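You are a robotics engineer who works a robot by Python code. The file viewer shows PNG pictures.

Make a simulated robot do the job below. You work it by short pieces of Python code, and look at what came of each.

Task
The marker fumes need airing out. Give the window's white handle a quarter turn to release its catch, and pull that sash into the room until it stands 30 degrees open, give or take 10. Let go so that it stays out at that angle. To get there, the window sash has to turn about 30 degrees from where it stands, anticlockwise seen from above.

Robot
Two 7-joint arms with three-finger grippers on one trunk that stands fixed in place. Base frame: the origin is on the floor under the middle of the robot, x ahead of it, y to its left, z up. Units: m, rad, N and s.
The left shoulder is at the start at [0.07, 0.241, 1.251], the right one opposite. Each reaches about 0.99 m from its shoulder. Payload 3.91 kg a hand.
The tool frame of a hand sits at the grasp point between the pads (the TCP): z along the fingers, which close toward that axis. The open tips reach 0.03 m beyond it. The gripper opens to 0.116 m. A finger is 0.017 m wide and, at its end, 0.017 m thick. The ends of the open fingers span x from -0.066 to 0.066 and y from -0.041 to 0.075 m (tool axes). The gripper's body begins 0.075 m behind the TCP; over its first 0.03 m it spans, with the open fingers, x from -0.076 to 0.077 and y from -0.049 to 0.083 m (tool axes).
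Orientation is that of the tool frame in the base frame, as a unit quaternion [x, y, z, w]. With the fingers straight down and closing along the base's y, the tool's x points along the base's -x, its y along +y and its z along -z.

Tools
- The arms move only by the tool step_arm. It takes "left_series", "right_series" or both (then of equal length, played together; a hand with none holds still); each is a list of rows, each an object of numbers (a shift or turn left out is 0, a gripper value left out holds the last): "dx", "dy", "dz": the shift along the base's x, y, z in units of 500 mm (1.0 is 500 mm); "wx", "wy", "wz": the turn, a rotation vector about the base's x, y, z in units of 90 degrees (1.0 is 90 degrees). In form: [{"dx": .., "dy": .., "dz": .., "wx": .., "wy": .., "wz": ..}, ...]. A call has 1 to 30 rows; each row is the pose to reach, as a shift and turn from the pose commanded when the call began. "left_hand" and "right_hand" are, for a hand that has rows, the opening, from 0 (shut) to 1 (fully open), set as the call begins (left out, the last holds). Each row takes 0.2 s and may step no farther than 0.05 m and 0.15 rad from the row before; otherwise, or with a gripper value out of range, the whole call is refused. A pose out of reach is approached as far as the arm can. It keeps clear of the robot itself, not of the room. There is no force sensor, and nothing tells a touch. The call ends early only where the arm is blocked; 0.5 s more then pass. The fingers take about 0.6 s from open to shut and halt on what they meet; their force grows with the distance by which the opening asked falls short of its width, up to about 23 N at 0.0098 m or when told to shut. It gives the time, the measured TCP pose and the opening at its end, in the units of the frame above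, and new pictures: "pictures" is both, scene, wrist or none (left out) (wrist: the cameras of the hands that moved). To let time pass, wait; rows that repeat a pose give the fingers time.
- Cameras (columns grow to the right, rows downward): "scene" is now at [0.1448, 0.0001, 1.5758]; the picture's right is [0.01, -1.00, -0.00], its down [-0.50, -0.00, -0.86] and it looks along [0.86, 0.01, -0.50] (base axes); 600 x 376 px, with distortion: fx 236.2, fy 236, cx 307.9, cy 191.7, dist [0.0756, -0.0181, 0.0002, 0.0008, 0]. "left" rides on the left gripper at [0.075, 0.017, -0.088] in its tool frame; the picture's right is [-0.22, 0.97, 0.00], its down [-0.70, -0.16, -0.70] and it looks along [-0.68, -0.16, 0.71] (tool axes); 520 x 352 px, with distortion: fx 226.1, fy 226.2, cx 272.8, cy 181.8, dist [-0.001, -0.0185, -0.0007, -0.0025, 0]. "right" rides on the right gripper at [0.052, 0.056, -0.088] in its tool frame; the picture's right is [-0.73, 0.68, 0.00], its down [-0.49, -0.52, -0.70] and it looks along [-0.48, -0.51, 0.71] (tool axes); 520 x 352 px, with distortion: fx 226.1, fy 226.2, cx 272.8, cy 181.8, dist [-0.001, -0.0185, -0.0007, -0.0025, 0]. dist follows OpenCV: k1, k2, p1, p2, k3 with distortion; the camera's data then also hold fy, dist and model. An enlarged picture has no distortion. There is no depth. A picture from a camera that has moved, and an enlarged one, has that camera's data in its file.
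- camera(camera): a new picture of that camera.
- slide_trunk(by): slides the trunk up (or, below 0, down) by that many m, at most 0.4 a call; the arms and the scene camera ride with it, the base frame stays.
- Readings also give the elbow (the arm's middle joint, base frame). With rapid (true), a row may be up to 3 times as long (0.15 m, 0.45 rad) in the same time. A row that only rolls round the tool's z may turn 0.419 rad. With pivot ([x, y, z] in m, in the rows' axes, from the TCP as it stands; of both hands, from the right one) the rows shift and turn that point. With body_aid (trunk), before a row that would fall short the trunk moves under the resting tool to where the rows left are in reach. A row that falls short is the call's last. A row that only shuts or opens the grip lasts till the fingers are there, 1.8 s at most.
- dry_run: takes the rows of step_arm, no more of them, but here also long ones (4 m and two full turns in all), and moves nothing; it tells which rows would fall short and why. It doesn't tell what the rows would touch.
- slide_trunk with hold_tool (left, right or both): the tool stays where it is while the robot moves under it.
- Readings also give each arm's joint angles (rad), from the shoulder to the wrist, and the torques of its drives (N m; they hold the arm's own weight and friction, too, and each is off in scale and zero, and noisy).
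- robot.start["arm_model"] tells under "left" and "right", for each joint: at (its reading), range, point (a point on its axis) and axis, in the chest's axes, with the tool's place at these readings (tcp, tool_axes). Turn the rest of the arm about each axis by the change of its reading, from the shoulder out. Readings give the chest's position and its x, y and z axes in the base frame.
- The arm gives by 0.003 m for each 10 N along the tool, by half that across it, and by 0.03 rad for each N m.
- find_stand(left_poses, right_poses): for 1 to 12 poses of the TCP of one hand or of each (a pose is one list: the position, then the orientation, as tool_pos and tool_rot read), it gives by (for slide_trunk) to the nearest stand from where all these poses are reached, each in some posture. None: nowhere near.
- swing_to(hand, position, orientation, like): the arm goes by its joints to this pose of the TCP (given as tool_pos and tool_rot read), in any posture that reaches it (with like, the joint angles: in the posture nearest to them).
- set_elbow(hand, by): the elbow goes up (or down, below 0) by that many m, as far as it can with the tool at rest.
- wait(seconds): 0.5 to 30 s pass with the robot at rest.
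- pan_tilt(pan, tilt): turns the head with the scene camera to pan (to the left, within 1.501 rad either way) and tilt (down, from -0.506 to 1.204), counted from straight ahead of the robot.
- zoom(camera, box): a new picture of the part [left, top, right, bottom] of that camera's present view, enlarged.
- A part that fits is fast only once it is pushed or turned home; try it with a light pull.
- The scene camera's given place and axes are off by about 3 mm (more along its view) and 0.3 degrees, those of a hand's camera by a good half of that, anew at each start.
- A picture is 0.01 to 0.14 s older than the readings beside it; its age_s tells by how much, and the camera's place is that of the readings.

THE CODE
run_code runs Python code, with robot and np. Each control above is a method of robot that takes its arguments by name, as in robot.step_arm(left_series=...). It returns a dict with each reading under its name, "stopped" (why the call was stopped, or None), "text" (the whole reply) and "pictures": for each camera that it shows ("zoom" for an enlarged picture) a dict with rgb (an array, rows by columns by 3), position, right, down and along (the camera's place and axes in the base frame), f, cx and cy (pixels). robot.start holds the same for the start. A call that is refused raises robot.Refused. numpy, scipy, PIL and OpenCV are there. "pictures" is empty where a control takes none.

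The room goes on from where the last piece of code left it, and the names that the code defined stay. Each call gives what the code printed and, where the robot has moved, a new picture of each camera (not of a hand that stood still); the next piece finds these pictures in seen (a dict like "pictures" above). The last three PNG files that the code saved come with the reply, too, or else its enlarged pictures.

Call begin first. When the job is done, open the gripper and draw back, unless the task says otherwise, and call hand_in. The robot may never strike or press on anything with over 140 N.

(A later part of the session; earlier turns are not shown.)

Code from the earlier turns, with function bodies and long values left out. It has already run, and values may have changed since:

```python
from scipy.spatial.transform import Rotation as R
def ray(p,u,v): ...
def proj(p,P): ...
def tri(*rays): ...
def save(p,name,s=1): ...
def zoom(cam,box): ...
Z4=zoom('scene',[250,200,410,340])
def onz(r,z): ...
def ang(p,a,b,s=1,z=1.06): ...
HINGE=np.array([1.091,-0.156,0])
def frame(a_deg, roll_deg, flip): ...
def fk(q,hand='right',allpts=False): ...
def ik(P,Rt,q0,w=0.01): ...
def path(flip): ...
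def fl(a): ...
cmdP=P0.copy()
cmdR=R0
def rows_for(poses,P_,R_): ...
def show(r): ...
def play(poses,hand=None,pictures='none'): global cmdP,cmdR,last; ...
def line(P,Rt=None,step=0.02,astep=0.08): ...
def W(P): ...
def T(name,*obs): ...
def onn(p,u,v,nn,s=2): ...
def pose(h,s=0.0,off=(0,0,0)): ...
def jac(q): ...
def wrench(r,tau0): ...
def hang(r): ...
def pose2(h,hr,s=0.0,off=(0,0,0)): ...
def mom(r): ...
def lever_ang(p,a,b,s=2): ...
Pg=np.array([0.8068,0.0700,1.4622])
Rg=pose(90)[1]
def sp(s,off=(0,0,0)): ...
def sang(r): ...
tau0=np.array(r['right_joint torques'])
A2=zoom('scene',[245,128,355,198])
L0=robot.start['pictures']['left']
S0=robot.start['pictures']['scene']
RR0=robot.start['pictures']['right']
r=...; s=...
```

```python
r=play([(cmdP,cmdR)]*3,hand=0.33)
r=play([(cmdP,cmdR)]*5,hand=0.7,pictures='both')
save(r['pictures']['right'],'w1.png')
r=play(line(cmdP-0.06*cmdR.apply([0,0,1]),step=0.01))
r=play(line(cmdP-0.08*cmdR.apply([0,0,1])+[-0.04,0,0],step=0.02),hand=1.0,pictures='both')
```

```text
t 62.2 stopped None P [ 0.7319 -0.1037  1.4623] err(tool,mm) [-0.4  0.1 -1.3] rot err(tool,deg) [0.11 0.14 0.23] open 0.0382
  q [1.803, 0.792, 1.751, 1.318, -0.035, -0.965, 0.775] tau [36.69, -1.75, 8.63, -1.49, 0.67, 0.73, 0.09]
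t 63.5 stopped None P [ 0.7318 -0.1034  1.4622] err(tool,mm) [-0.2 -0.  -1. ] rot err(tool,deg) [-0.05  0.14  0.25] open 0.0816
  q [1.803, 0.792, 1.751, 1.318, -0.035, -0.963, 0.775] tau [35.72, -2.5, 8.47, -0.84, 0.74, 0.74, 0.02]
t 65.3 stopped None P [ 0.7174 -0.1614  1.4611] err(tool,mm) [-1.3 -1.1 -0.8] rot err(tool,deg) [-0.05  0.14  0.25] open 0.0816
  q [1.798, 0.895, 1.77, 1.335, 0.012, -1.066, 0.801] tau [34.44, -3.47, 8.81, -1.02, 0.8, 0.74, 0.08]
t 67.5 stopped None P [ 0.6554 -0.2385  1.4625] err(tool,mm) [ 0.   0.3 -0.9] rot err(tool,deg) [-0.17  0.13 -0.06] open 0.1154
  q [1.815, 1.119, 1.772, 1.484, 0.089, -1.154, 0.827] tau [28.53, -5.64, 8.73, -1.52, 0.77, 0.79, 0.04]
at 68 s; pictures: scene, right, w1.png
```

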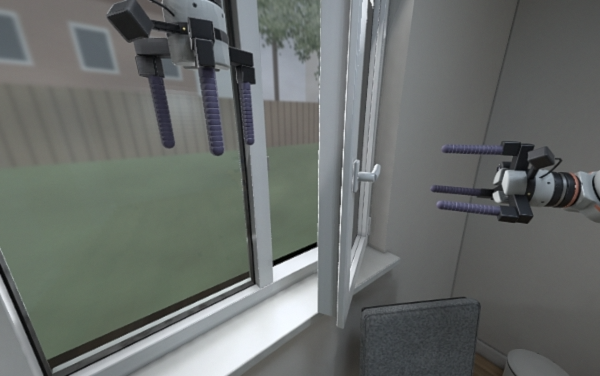

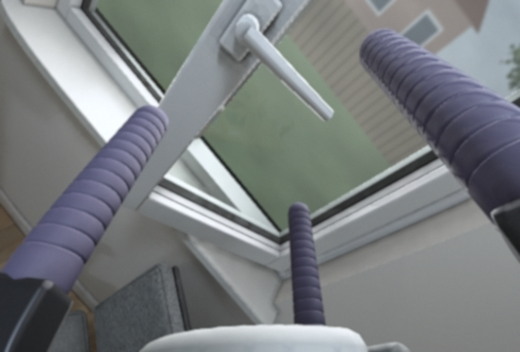

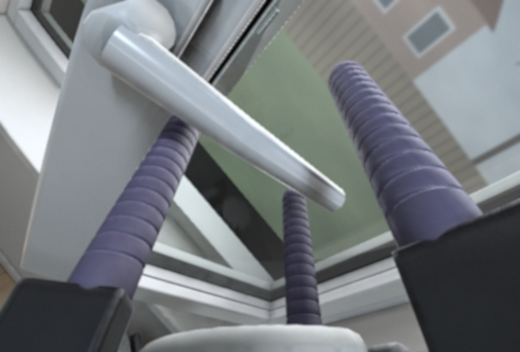

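```python
C0=zoom('scene',[270,230,430,340])
robot.wait(seconds=10)
C1=zoom('scene',[270,230,430,340]); save(C1,'z1.png',2)
c=onz(ray(Z4,303/2,491/2),1.072); print('closed corner',c)
im=C1['rgb'].copy()
for a in (20,25,30,35,40):
    P=HINGE+R.from_euler('z',a,degrees=True).apply(c-HINGE)
    print(a,proj(C1,P)[0]*2)
print('pixel change',np.abs(C0['rgb'].astype(float)-C1['rgb']).mean())
C2=zoom('right',[110,150,310,290]); save(C2,'z2.png',2)
```

```text
closed corner [0.7655 0.1763 1.072 ]
20 [353.2493 602.2521]
25 [447.2021 642.8554]
30 [549.9054 678.7485]
35 [659.6653 708.7407]
40 [774.3141 731.7496]
pixel change 0.9250722074860006
at 78 s; pictures: scene, z1.png, z2.png
```

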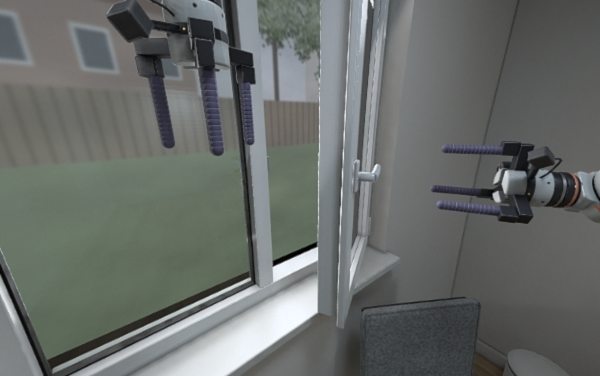

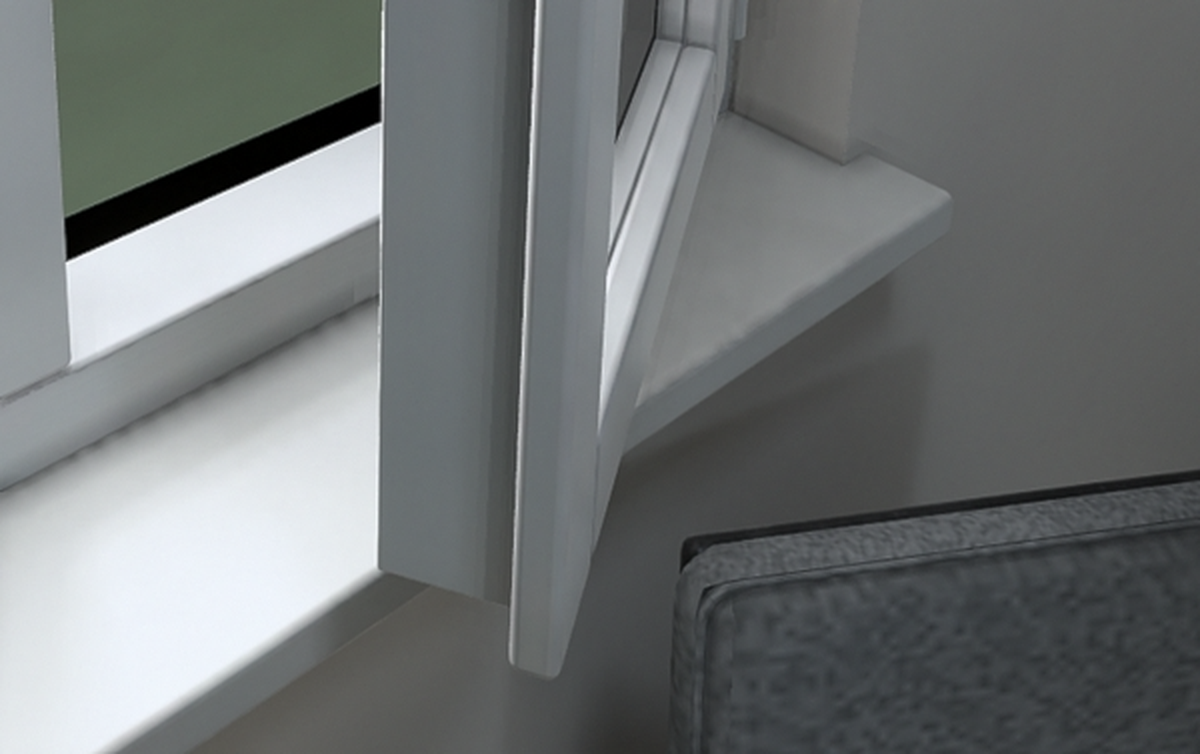

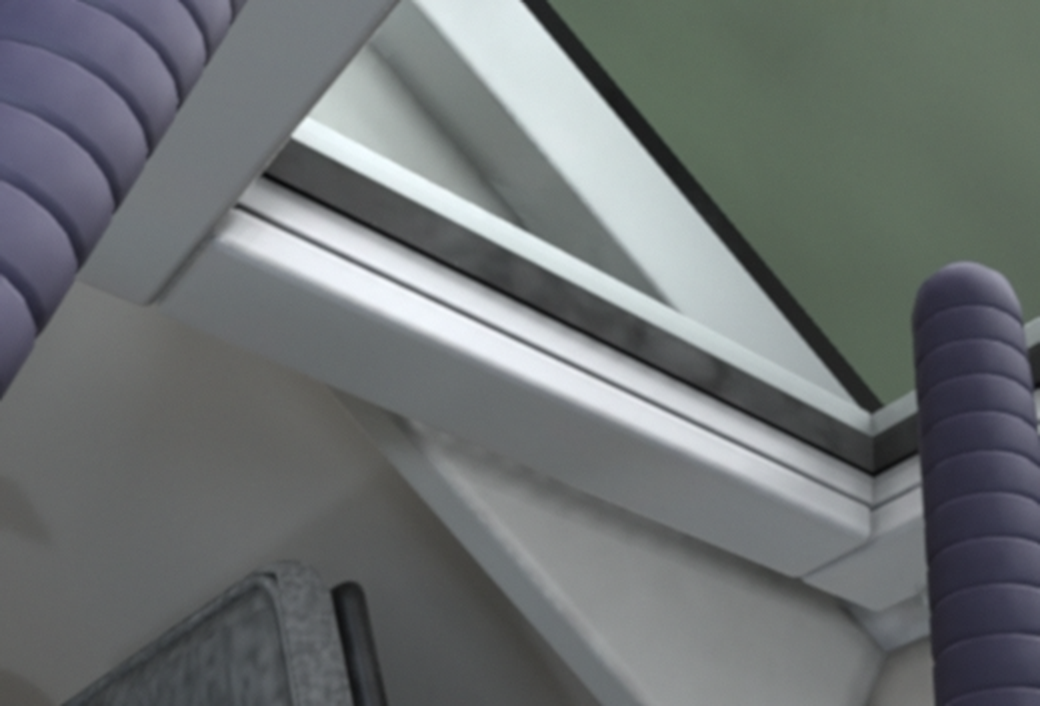

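```python
print('scene',ang(C1,(556,678),(716,125),2,1.072)[2]+45)
print('right',ang(C2,(240,207),(873,506),2,1.14)[2]+45, 'frame check',ang(C2,(525,0),(878,408),2,1.1)[2])
```

```text
scene 29.830860059563662
right 30.119084086391304 frame check -43.38810013860865
at 78 s; pictures: none, as the robot has not moved
```

Request:
hand_in()

```text
Handed in.
```

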